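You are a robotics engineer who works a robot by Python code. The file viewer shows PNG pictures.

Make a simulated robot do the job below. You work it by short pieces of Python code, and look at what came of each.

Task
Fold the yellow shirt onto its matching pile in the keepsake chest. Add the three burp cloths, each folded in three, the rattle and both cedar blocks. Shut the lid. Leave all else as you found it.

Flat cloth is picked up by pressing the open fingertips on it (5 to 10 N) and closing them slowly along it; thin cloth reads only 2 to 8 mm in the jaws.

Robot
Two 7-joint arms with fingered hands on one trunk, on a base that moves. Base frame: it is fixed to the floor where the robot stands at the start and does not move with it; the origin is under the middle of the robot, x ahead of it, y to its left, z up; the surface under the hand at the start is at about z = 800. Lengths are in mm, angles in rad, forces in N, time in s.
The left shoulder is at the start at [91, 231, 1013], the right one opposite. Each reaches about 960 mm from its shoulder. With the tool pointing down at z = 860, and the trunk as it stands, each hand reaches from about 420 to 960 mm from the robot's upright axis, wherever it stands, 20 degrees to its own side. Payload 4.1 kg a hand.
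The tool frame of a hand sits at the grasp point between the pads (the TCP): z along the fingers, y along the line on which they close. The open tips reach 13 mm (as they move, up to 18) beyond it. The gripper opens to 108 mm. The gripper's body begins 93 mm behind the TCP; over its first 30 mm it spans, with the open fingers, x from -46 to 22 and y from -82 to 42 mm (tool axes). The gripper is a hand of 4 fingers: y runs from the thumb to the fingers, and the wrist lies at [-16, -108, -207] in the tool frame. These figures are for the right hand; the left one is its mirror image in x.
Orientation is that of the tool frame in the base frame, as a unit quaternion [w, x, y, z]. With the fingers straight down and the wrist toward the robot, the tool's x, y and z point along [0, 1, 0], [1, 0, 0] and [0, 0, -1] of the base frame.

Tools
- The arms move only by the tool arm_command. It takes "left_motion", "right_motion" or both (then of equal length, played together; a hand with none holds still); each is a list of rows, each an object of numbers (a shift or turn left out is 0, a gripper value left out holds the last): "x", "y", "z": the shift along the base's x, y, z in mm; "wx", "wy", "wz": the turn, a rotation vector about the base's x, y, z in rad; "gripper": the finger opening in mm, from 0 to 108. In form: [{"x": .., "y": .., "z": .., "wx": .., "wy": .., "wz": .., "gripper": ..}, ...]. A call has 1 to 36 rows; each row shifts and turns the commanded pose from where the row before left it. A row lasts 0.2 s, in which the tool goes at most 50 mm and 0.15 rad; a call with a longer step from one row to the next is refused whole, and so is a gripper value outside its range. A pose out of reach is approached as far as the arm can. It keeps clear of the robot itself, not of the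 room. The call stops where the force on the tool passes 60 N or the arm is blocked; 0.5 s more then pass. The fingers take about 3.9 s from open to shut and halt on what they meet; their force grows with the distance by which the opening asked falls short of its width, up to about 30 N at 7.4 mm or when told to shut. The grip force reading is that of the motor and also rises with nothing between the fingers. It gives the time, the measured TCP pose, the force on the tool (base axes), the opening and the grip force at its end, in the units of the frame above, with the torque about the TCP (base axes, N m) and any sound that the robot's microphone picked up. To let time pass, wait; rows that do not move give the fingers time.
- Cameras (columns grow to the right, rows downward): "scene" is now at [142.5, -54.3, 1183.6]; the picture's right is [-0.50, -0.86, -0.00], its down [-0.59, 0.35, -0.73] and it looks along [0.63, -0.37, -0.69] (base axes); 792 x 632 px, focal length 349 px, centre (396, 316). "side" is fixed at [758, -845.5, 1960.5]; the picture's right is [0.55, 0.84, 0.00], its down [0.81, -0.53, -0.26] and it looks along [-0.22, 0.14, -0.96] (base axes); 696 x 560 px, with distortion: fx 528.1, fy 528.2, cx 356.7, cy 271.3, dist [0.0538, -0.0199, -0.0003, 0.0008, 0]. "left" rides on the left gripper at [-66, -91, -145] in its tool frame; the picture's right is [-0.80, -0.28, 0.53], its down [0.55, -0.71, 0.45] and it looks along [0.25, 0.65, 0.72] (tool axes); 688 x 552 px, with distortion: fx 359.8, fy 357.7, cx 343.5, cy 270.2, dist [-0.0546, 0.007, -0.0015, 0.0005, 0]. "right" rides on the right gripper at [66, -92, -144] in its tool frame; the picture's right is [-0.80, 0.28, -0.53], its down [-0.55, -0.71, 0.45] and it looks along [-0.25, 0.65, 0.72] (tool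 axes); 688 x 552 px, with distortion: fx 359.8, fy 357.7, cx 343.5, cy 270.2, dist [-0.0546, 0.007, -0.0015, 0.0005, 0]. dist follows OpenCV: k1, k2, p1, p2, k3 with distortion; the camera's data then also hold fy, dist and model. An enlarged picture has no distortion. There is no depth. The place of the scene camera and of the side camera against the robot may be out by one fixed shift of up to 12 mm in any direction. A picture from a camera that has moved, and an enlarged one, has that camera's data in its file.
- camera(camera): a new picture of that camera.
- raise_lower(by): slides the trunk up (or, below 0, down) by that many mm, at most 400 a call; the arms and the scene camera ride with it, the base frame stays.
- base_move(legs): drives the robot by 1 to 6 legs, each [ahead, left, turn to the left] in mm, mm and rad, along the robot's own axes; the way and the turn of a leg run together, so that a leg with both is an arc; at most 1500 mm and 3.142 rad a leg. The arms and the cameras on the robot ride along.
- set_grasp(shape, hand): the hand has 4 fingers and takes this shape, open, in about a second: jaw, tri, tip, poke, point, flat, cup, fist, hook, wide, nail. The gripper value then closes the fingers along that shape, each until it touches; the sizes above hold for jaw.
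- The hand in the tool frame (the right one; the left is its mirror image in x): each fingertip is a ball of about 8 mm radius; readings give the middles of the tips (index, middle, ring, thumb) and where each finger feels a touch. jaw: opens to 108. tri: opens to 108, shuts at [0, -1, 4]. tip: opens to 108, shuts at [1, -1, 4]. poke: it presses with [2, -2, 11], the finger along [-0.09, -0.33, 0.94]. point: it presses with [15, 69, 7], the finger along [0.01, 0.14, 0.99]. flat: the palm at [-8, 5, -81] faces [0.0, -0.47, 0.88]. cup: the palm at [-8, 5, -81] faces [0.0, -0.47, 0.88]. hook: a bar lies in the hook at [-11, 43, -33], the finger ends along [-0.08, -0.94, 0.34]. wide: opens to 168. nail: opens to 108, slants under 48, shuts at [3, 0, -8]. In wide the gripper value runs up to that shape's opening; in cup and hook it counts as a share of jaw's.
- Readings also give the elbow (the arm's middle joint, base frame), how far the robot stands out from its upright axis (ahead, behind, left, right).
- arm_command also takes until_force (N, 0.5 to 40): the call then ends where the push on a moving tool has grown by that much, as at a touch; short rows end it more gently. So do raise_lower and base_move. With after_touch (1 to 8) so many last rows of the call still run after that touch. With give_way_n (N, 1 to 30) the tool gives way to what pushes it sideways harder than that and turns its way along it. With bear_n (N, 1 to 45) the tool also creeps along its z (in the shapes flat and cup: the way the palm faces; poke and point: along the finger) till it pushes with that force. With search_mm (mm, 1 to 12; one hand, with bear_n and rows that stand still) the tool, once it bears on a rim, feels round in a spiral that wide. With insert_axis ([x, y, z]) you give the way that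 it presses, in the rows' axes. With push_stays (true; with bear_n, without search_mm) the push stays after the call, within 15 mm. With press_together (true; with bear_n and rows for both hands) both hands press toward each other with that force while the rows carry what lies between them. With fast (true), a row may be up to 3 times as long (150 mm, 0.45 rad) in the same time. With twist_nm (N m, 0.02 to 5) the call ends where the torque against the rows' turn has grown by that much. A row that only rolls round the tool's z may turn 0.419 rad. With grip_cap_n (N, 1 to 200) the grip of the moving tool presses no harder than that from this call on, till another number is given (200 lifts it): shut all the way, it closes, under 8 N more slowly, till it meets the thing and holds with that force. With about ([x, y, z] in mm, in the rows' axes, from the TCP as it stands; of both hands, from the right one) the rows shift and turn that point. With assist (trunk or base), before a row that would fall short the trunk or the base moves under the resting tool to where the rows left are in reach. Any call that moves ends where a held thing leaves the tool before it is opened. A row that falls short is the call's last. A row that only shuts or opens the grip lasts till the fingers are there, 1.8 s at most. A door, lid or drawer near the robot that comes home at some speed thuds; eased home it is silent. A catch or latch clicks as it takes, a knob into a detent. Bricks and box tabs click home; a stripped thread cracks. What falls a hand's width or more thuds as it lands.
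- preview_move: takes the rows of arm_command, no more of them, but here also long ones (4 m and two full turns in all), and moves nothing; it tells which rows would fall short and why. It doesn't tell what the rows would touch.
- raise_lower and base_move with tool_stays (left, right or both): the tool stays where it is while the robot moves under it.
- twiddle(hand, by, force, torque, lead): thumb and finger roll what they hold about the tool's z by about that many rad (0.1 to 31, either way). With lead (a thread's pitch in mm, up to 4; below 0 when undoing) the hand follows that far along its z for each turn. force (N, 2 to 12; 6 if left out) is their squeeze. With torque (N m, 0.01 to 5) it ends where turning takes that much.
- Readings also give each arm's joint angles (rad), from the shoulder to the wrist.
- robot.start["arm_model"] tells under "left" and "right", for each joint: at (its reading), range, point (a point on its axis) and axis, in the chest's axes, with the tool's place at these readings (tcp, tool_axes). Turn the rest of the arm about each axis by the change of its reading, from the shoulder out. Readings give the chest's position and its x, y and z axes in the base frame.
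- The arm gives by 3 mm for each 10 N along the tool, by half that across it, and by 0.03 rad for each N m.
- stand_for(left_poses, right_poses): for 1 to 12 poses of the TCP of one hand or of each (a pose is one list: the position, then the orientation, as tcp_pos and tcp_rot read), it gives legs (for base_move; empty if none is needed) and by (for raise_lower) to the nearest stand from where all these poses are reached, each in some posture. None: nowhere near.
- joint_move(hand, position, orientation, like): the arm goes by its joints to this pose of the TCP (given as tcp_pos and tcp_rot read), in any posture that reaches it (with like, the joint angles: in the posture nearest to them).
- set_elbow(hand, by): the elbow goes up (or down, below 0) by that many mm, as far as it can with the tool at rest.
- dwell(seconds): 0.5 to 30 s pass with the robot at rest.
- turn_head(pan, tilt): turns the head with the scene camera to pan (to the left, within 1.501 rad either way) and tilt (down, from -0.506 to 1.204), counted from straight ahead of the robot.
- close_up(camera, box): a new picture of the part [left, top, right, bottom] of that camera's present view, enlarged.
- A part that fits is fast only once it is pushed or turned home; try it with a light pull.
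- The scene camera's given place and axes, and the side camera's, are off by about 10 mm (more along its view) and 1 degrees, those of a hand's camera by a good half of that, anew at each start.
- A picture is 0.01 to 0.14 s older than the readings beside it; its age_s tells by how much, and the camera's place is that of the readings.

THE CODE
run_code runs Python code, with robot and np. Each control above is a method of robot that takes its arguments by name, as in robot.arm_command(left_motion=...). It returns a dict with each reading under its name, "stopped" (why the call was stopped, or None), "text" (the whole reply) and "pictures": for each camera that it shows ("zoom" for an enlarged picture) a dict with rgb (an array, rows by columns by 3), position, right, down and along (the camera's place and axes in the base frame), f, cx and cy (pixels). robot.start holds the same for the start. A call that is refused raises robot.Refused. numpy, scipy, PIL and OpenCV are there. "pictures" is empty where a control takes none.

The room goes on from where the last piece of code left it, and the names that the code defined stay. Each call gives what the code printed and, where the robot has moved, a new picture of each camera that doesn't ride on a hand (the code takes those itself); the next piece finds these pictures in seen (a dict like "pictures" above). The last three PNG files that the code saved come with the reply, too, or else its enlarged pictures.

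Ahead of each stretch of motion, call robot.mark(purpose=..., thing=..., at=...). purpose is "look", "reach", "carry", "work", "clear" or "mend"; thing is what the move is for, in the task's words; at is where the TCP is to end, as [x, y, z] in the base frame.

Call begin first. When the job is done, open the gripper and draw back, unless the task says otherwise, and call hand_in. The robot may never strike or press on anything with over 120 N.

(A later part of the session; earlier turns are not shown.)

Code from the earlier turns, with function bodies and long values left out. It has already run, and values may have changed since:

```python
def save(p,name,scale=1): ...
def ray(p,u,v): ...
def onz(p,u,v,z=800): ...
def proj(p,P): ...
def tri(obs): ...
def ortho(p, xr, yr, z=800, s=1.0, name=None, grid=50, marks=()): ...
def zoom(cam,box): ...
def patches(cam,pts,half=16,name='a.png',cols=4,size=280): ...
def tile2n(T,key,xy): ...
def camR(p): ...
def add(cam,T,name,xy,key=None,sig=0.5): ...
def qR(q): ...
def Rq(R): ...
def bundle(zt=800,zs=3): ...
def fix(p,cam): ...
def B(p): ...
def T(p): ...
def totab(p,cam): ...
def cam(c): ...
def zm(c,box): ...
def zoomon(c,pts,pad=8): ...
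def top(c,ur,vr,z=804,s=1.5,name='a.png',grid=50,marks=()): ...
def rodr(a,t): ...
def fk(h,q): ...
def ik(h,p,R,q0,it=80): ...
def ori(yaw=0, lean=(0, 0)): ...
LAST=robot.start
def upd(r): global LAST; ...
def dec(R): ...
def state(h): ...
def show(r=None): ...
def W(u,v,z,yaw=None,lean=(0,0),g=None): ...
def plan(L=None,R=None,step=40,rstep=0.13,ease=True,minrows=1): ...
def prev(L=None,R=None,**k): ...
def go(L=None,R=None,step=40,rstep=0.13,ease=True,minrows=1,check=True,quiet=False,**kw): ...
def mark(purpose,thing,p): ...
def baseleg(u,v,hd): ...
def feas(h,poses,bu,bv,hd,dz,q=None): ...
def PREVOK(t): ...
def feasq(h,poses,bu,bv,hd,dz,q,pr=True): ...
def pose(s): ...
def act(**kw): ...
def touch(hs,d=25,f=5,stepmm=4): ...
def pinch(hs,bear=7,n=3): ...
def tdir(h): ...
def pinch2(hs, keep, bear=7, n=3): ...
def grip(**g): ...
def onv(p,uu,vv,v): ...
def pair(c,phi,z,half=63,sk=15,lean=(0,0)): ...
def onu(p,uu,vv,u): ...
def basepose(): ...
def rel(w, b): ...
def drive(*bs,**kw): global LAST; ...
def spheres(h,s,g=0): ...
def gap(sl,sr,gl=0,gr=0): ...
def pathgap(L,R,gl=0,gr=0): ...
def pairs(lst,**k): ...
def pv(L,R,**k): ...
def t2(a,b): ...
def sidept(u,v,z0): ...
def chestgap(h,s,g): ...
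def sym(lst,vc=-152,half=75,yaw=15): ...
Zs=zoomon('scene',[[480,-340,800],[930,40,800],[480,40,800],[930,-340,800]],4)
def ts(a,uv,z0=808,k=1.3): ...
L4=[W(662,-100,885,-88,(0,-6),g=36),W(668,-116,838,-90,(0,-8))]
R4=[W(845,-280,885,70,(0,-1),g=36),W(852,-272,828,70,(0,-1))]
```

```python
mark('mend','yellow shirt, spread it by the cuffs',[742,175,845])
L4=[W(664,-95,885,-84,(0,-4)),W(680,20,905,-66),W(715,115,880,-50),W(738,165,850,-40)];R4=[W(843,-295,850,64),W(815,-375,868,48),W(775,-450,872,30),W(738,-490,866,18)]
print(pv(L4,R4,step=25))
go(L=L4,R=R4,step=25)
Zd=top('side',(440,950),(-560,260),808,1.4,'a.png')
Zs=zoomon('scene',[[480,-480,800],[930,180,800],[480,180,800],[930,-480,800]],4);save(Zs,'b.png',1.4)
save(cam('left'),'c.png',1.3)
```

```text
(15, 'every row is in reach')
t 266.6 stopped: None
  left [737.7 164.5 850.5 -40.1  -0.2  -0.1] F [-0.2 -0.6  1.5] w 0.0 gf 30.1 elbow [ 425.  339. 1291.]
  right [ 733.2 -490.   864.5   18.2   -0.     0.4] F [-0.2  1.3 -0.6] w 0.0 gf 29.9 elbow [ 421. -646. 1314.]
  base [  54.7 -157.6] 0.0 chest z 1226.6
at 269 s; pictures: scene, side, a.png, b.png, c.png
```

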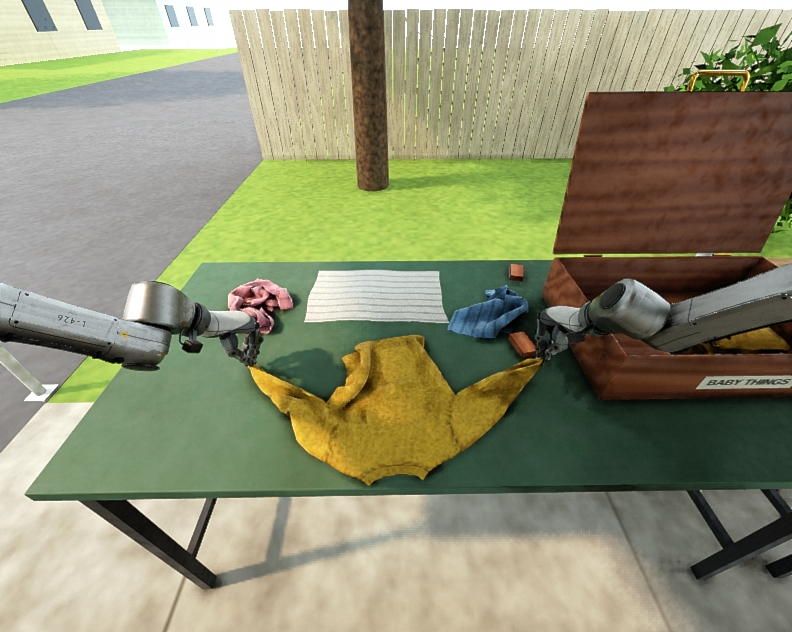

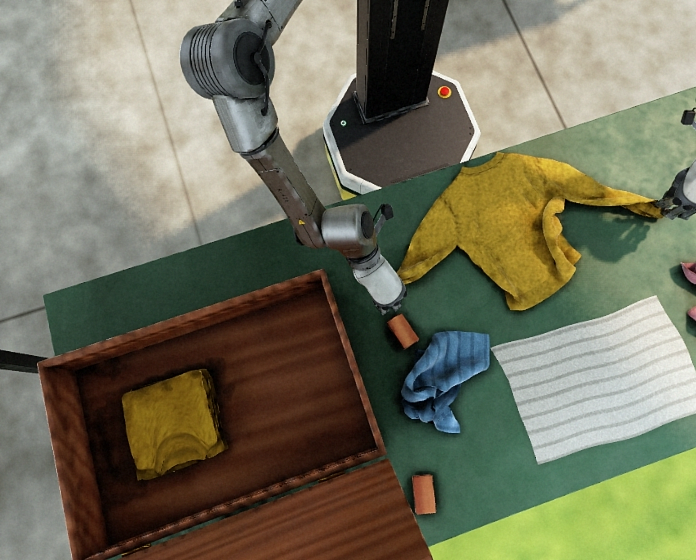

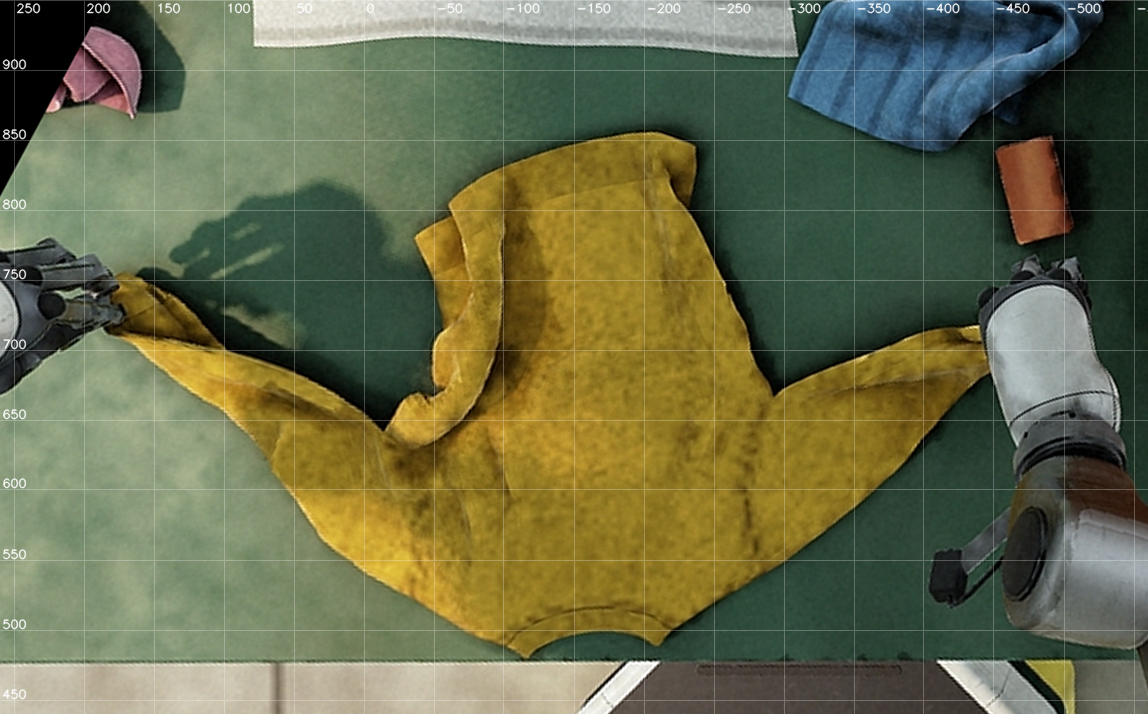

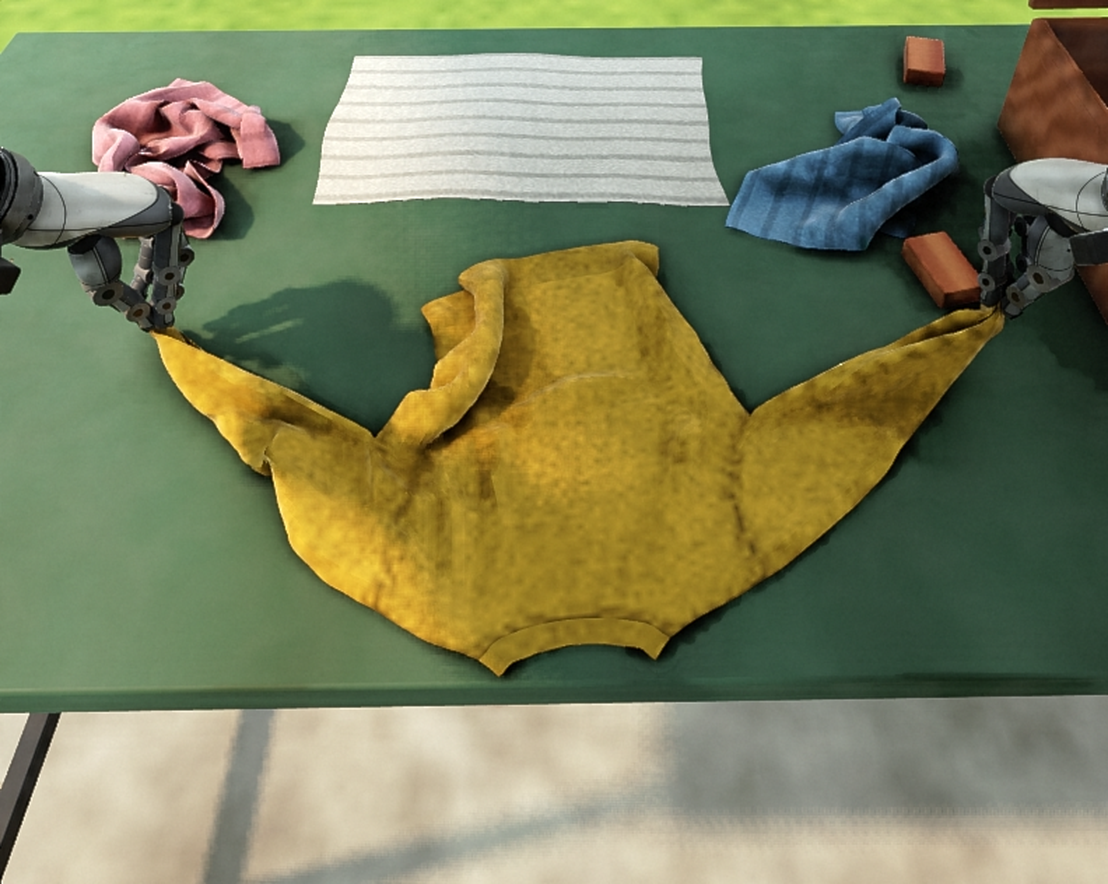

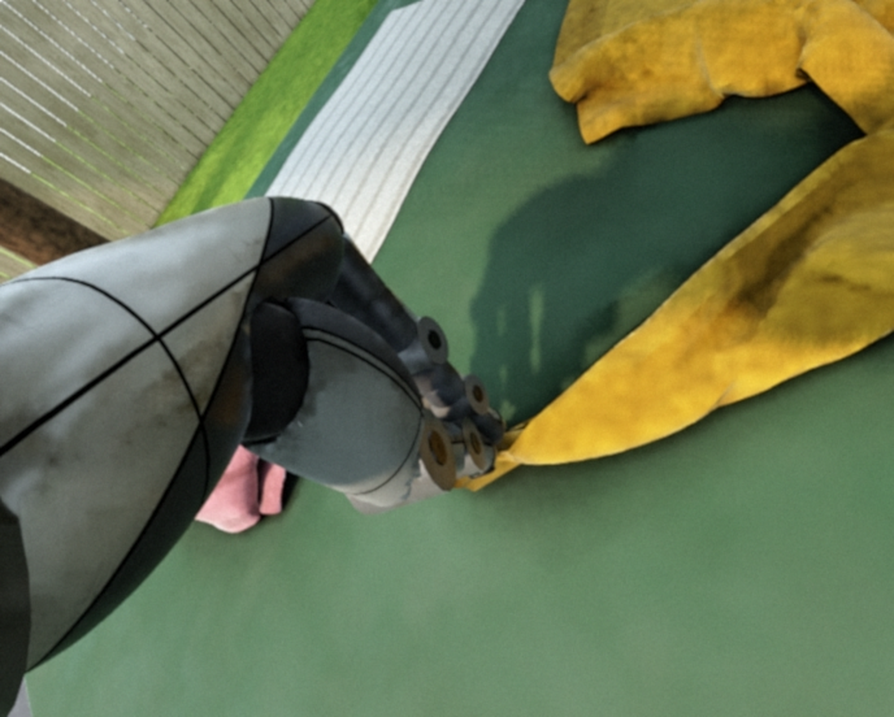

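```python
go(L=[W(738,186,838,-38)],R=[W(733,-503,858,18)],step=12,quiet=True)
top('side',(440,950),(-560,260),808,1.2,'b.png')
mark('work','yellow shirt, fold right side in',[705,-30,890])
R4=[W(730,-470,885,14,(0,4)),W(722,-380,925,6,(0,8)),W(714,-250,940,-4,(0,12)),W(708,-130,915,-12,(0,15)),W(705,-65,897,-16,(0,15))]
print(pv(None,R4,step=26),pathgap([dict(s=state('left'))]*5,R4))
go(R=R4,step=26)
Zd=top('side',(440,950),(-400,200),808,1.6,'a.png')
save(cam('right'),'c.png',1.2)
```

```text
(19, 'every row is in reach') [(565, 3, 20), (456, 20, 20), (305, 20, 20), (164, 20, 20), (92, 20, 20)]
t 279.1 stopped: None
  left [738.3 186.2 837.4 -37.7   0.2  -0. ] F [0.1 0.  0.7] w 0.0 gf 30.6 elbow [ 420.  345. 1280.]
  right [705.3 -64.5 897.2 -16.1  -0.1  15.2] F [-1.8 -0.9 -0.2] w 0.0 gf 29.6 elbow [ 514. -283. 1274.]
  base [  54.7 -157.6] 0.0 chest z 1225.6
at 280 s; pictures: scene, side, b.png, a.png, c.png
```

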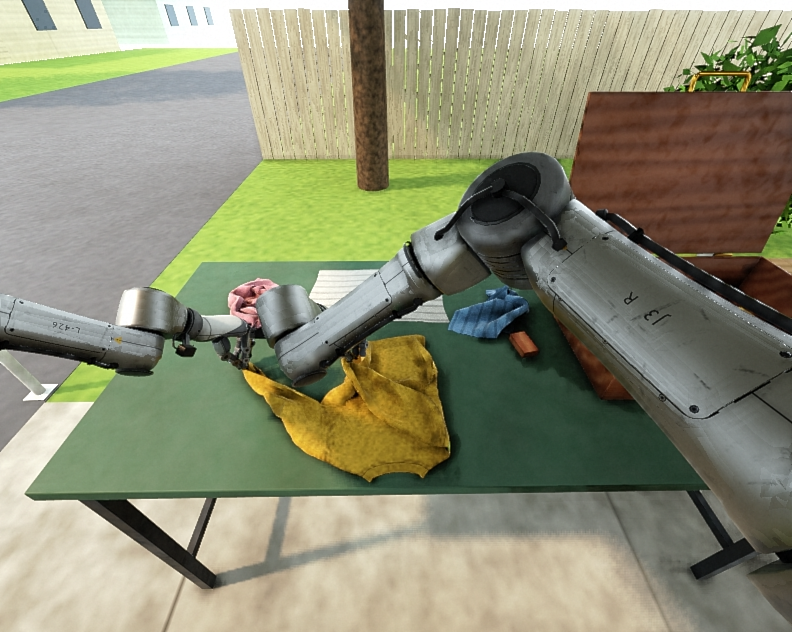

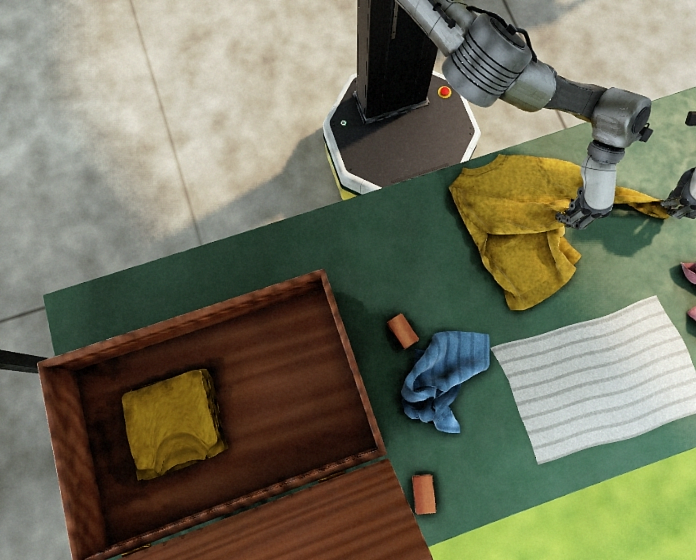

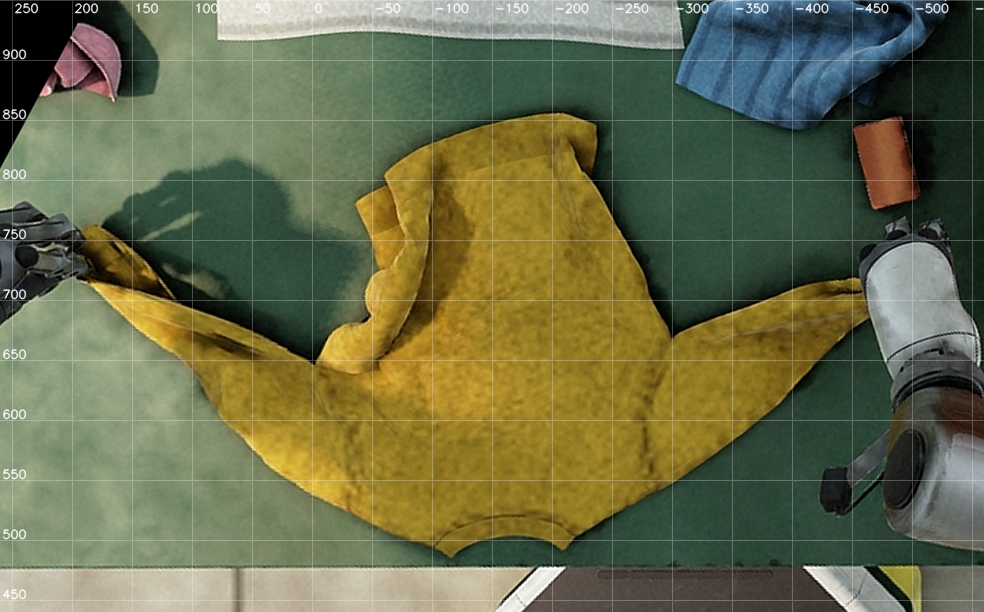

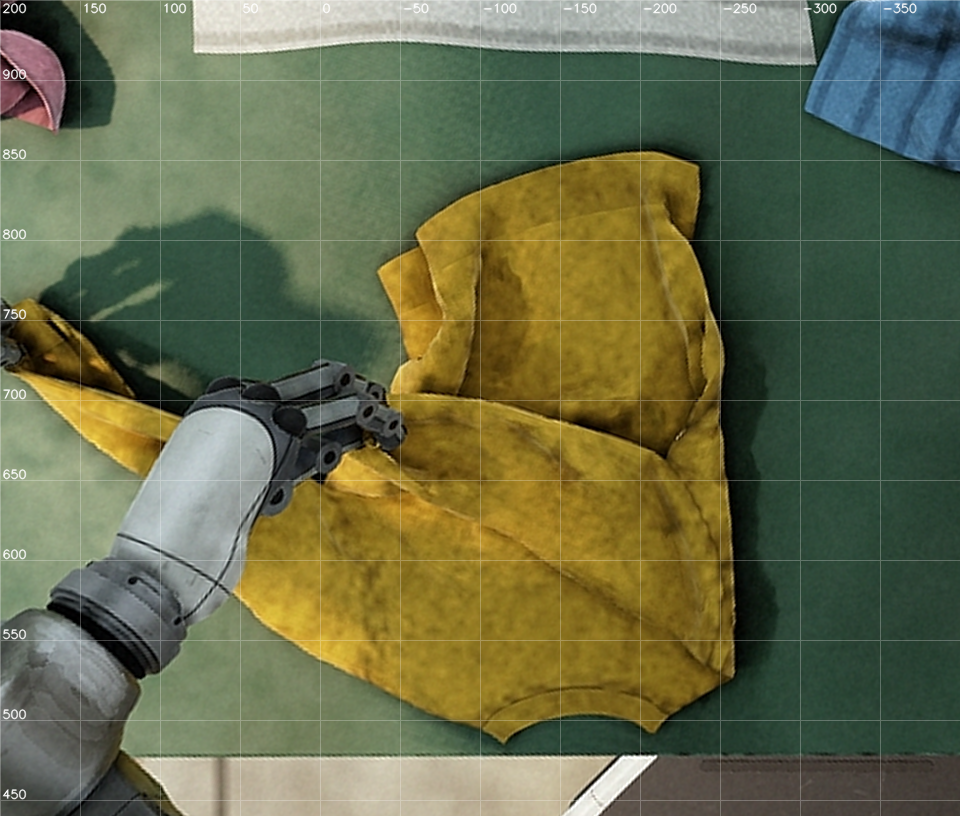

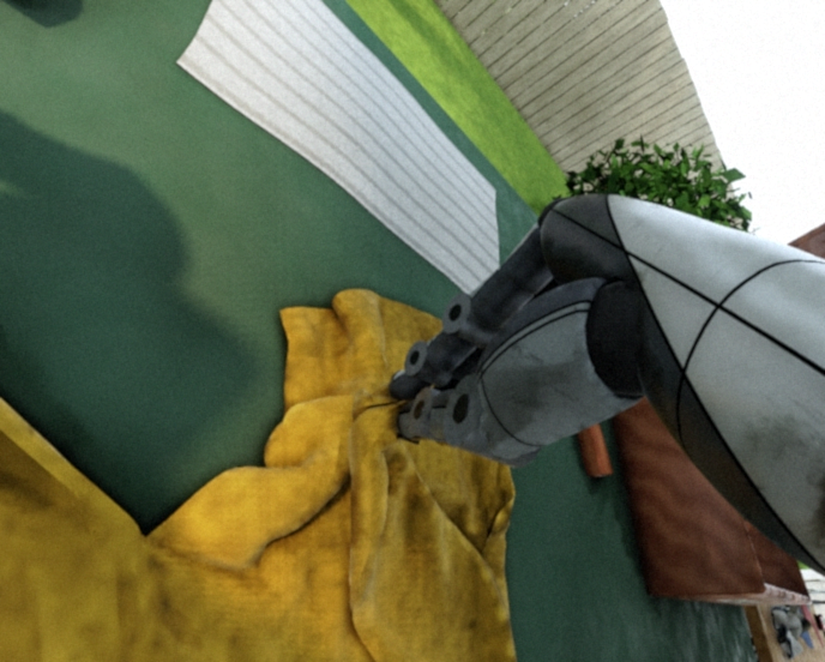

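```python
show()
Zd=top('side',(440,1000),(-400,300),802,2,'a.png')
Zs=top('scene',(440,1000),(-400,300),802,2,'b.png')
save(cam('scene'),'c.png',1)
```

```text
t 279.1 stopped: None
  left [738.3 186.2 837.4 -37.7   0.2  -0. ] F [0.1 0.  0.7] w 0.0 gf 30.6 elbow [ 420.  345. 1280.]
  right [705.3 -64.5 897.2 -16.1  -0.1  15.2] F [-1.8 -0.9 -0.2] w 0.0 gf 29.6 elbow [ 514. -283. 1274.]
  base [  54.7 -157.6] 0.0 chest z 1225.6
at 286 s; pictures: a.png, b.png, c.png
```

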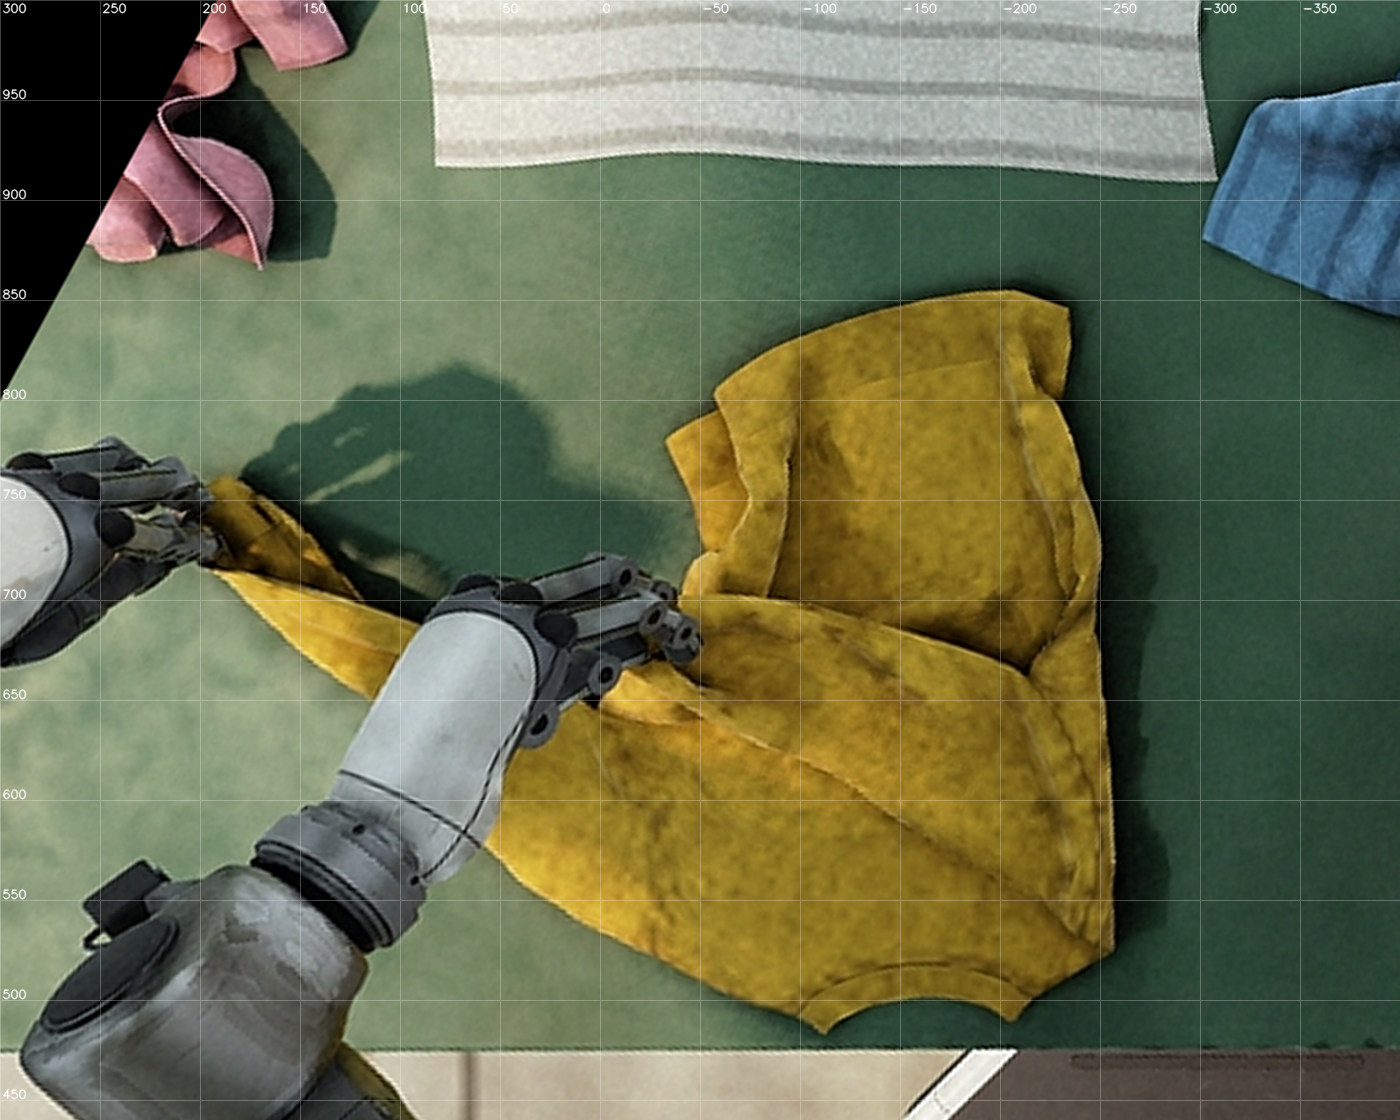

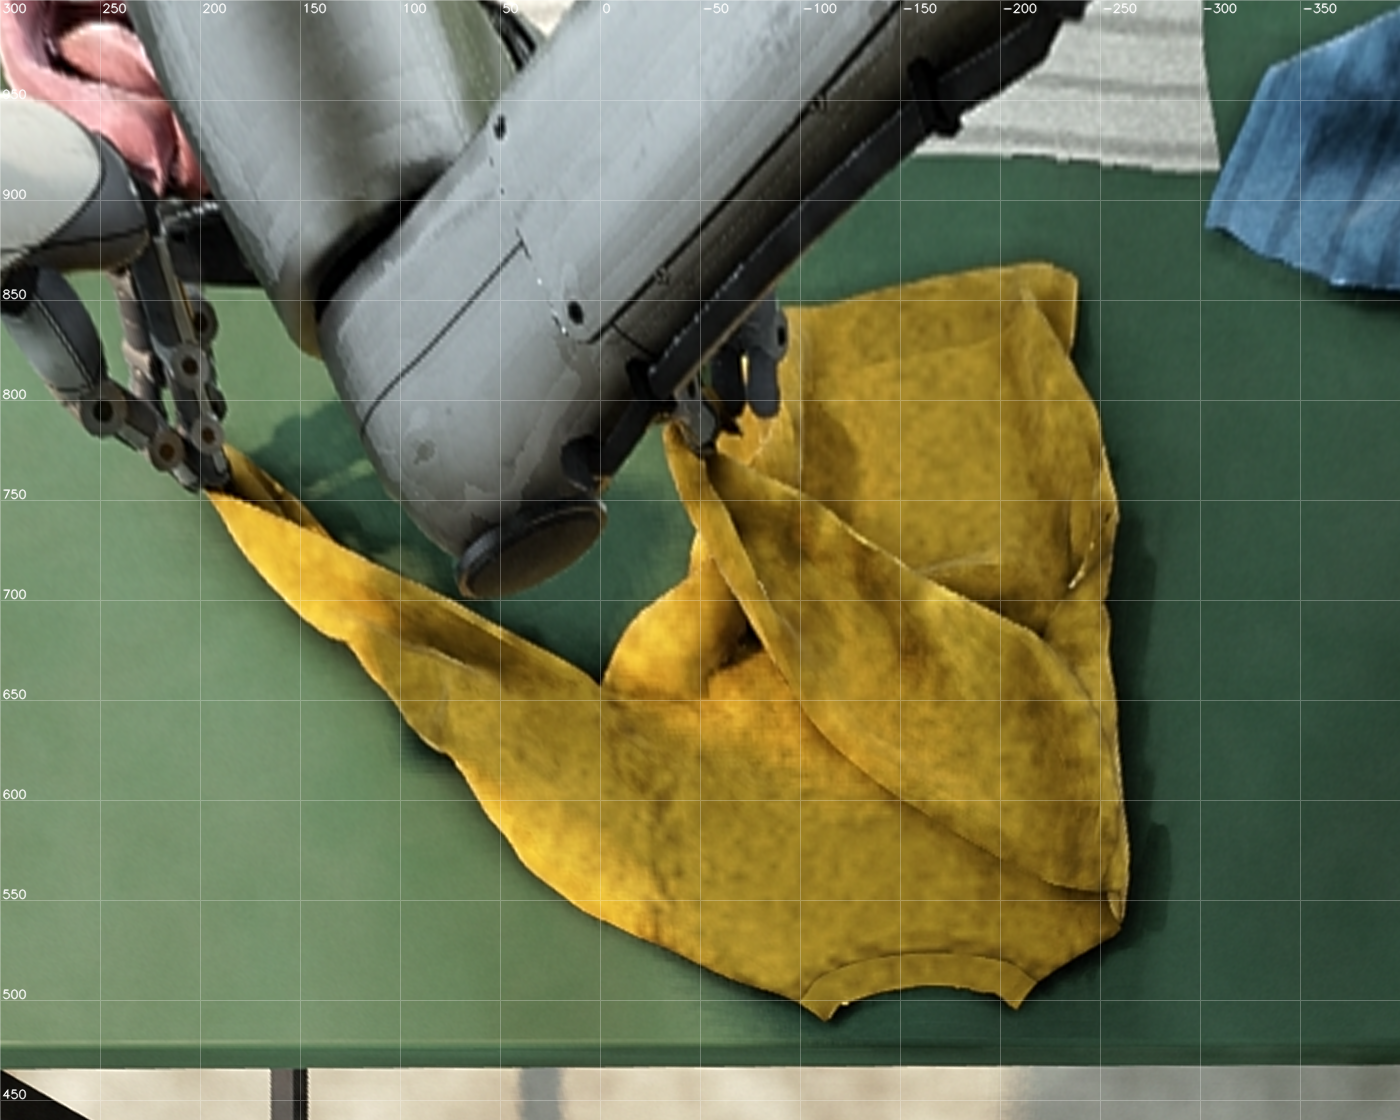

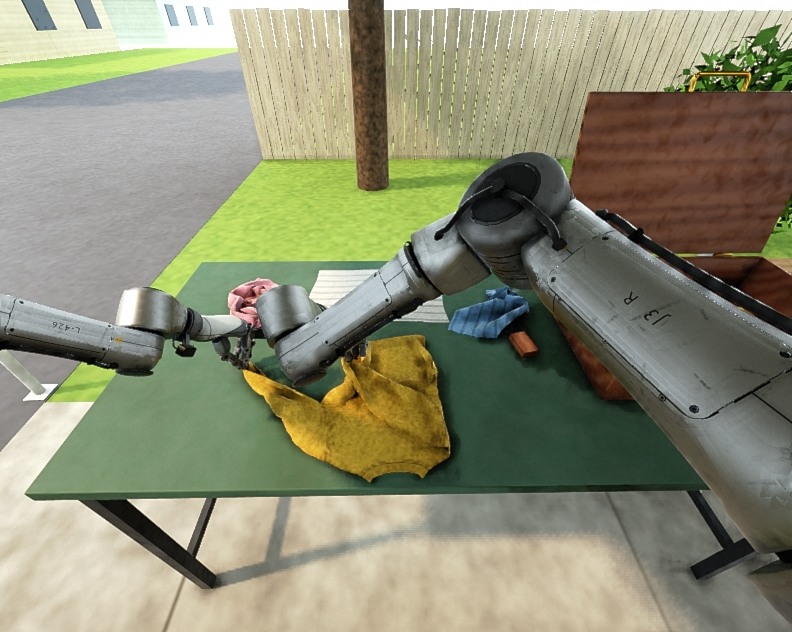

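```python
R=[W(705,-27,888,-16,(0,12))]
Lh=[dict(s=state('left'),g=None)]
print(pathgap(Lh,R))
mark('work','yellow shirt right sleeve',[705,-27,888])
go(R=R,step=20)
Zd=top('side',(440,900),(-320,120),802,2.5,'a.png')
Zs=top('scene',(440,900),(-320,120),802,2.5,'b.png')
```

```text
[(61, 20, 20)]
t 287.3 stopped: None
  left [738.3 186.2 837.4 -37.7   0.2  -0. ] F [0.3 0.4 0.5] w 0.0 gf 29.8 elbow [ 420.  344. 1281.]
  right [705.  -26.9 888.4 -16.   -0.3  11.8] F [-1.  -0.1 -1. ] w 0.0 gf 29.8 elbow [ 508. -261. 1259.]
  base [  54.7 -157.6] -0.0 chest z 1223.1
at 289 s; pictures: scene, side, a.png, b.png
```

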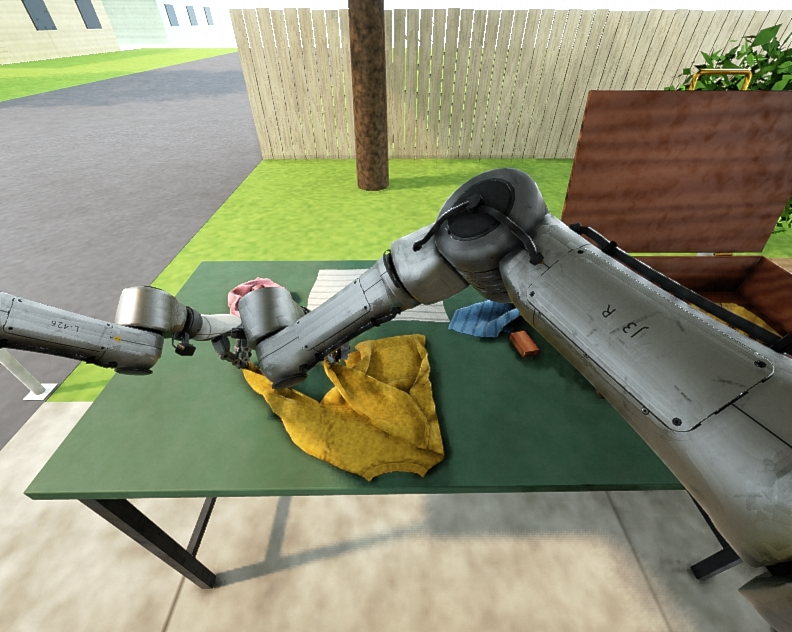

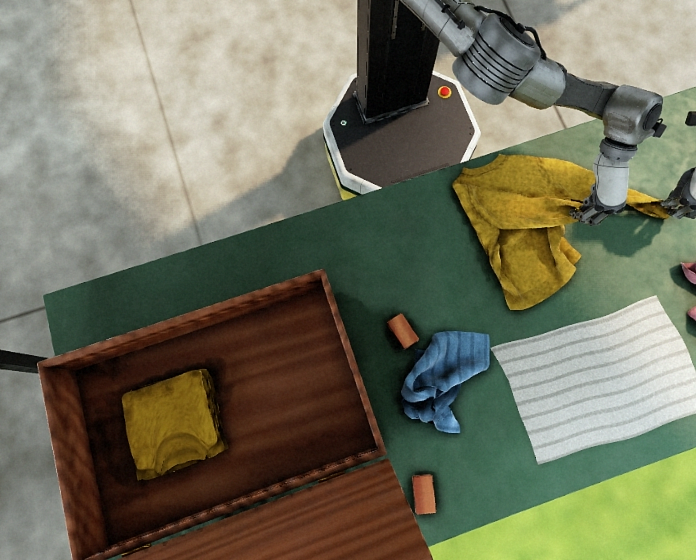

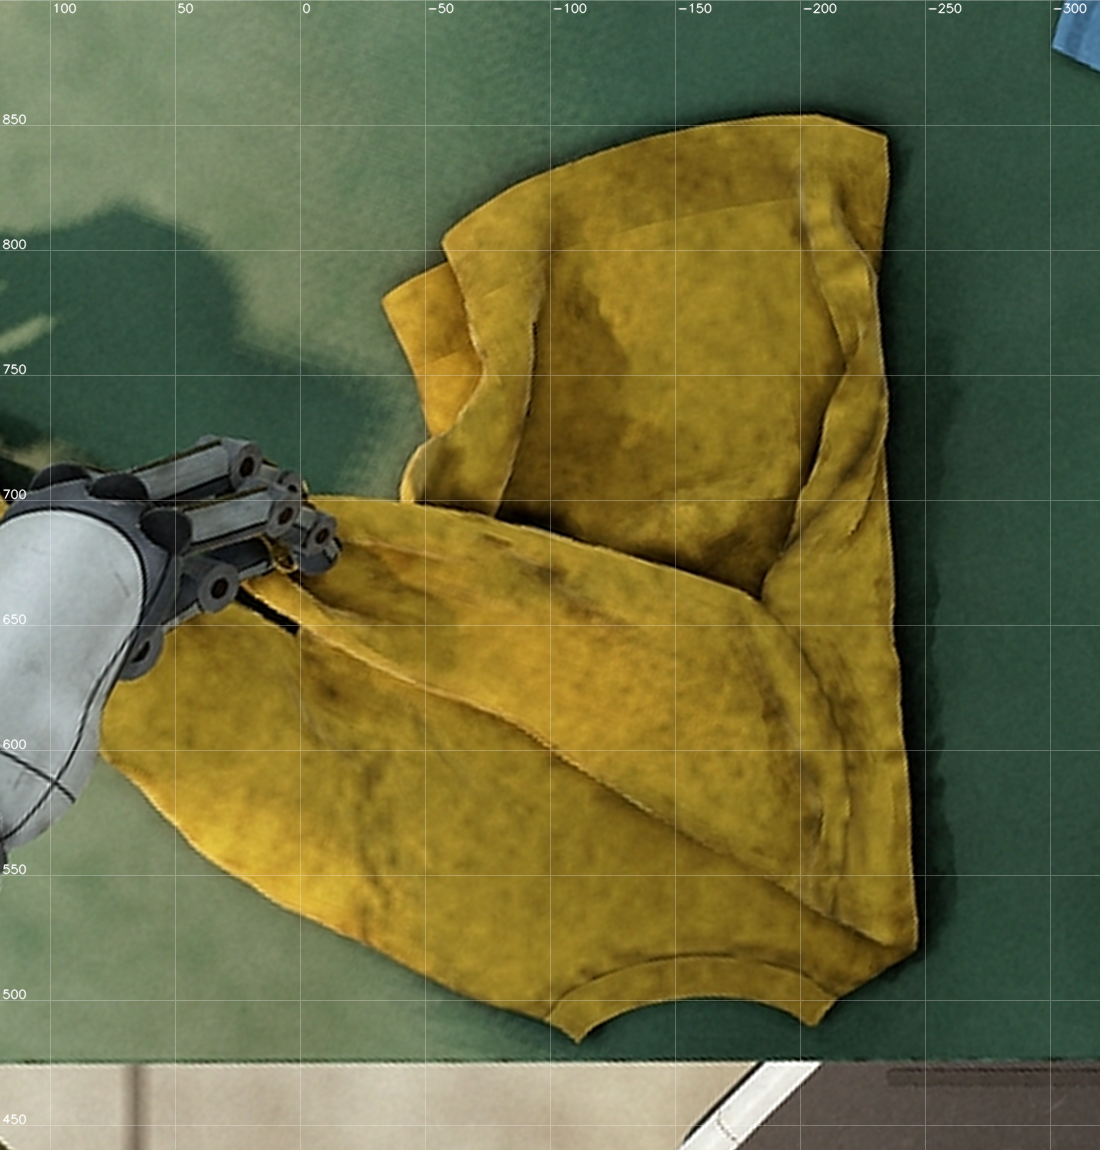

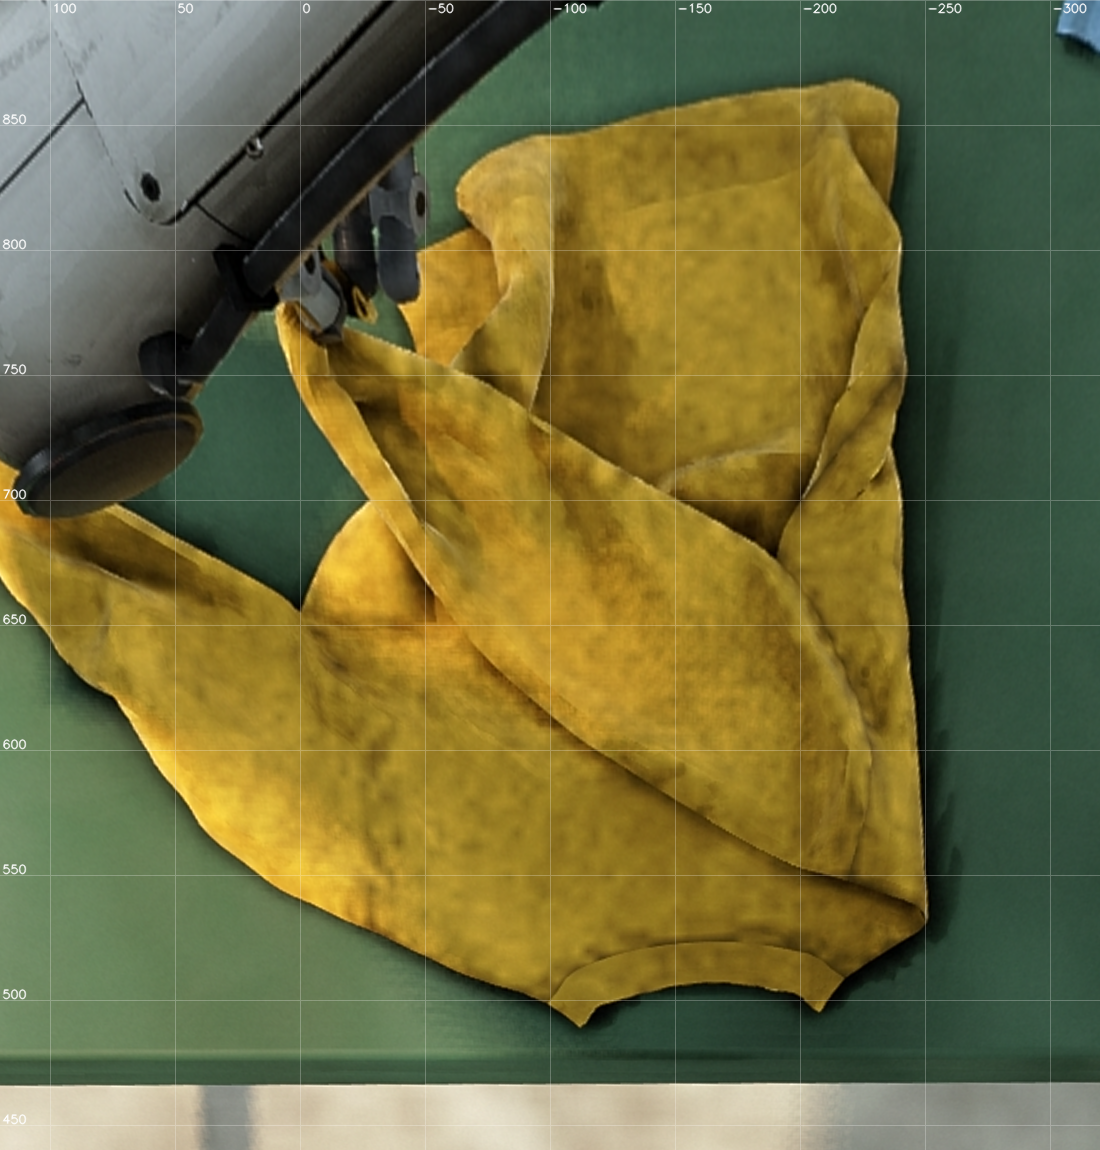

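```python
R=[W(765,-88,912,25,(0,5)),W(803,-155,880,65,(0,0)),W(812,-178,838,80,(0,0))]
print(pv(None,R,step=30))
mark('work','yellow shirt right sleeve',[812,-178,838])
go(R=R,step=30)
Zd=top('side',(440,900),(-320,120),802,2.5,'a.png')
Zs=top('scene',(440,900),(-320,120),802,2.5,'b.png')
```

```text
(15, 'every row is in reach')
t 296.2 stopped: None
  left [738.4 186.7 837.1 -37.7   0.2  -0. ] F [0.6 0.1 0.9] w 0.0 gf 30.6 elbow [ 420.  345. 1280.]
  right [ 812.4 -178.1  836.6   79.9    0.2    0.4] F [-1.   0.4 -0.2] w 0.0 gf 29.7 elbow [ 519. -436. 1165.]
  base [  54.7 -157.6] -0.0 chest z 1226.2
at 298 s; pictures: scene, side, a.png, b.png
```

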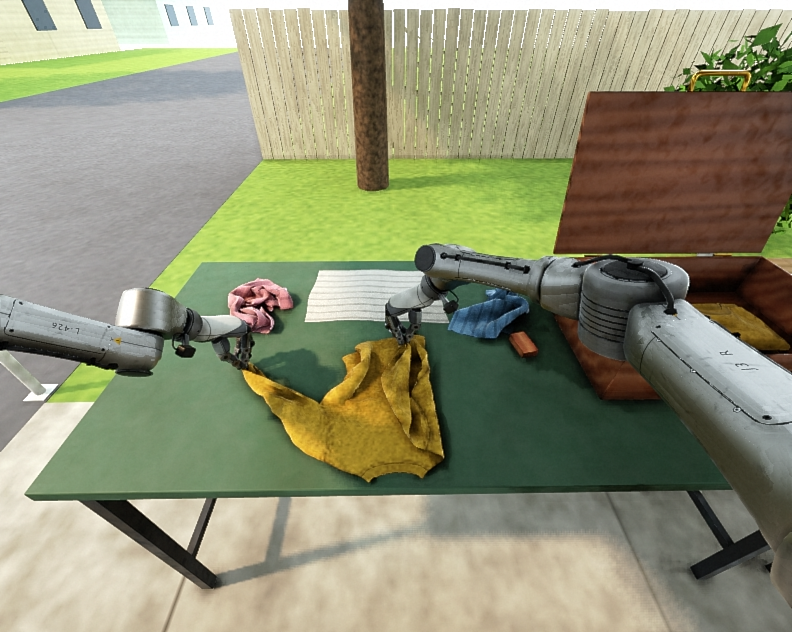

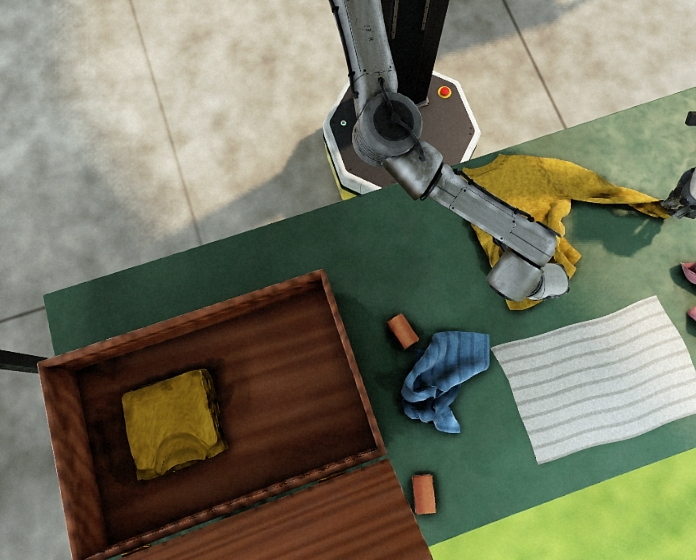

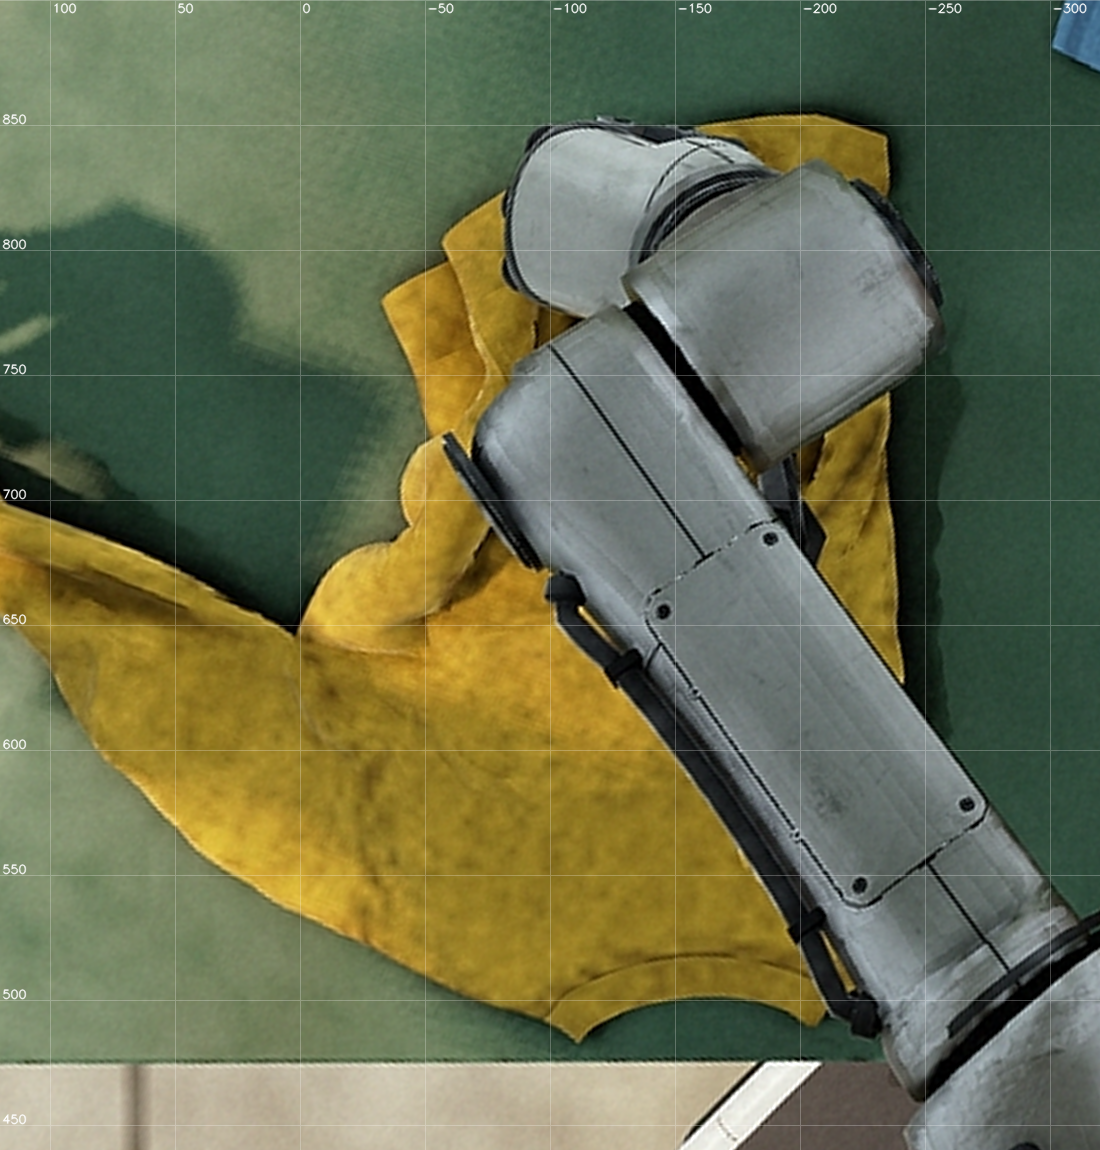

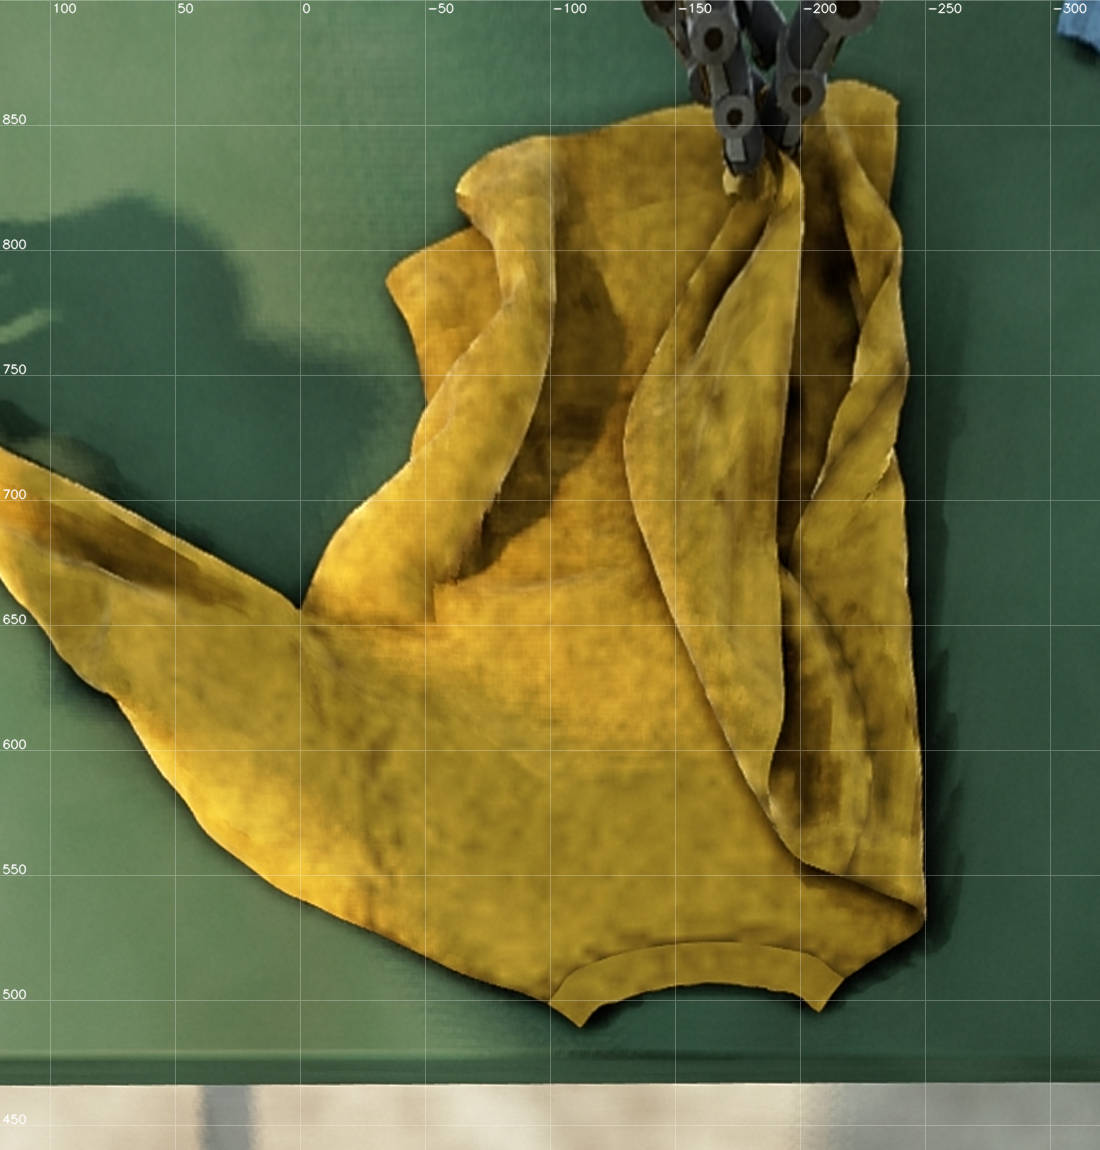

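```python
pr=zoomon('right',[[640,20,805],[640,-130,805],[860,20,805],[860,-130,805]]);save(pr,'a.png',1.3)
pl=zoomon('left',[[640,20,805],[640,-130,805],[860,20,805],[860,-130,805]]);save(pl,'b.png',1.3)
Zs=zoomon('scene',[[640,20,805],[640,-130,805],[870,20,805],[870,-130,805]]);save(Zs,'c.png',1.3)
```

```text
at 303 s; pictures: a.png, b.png, c.png
```

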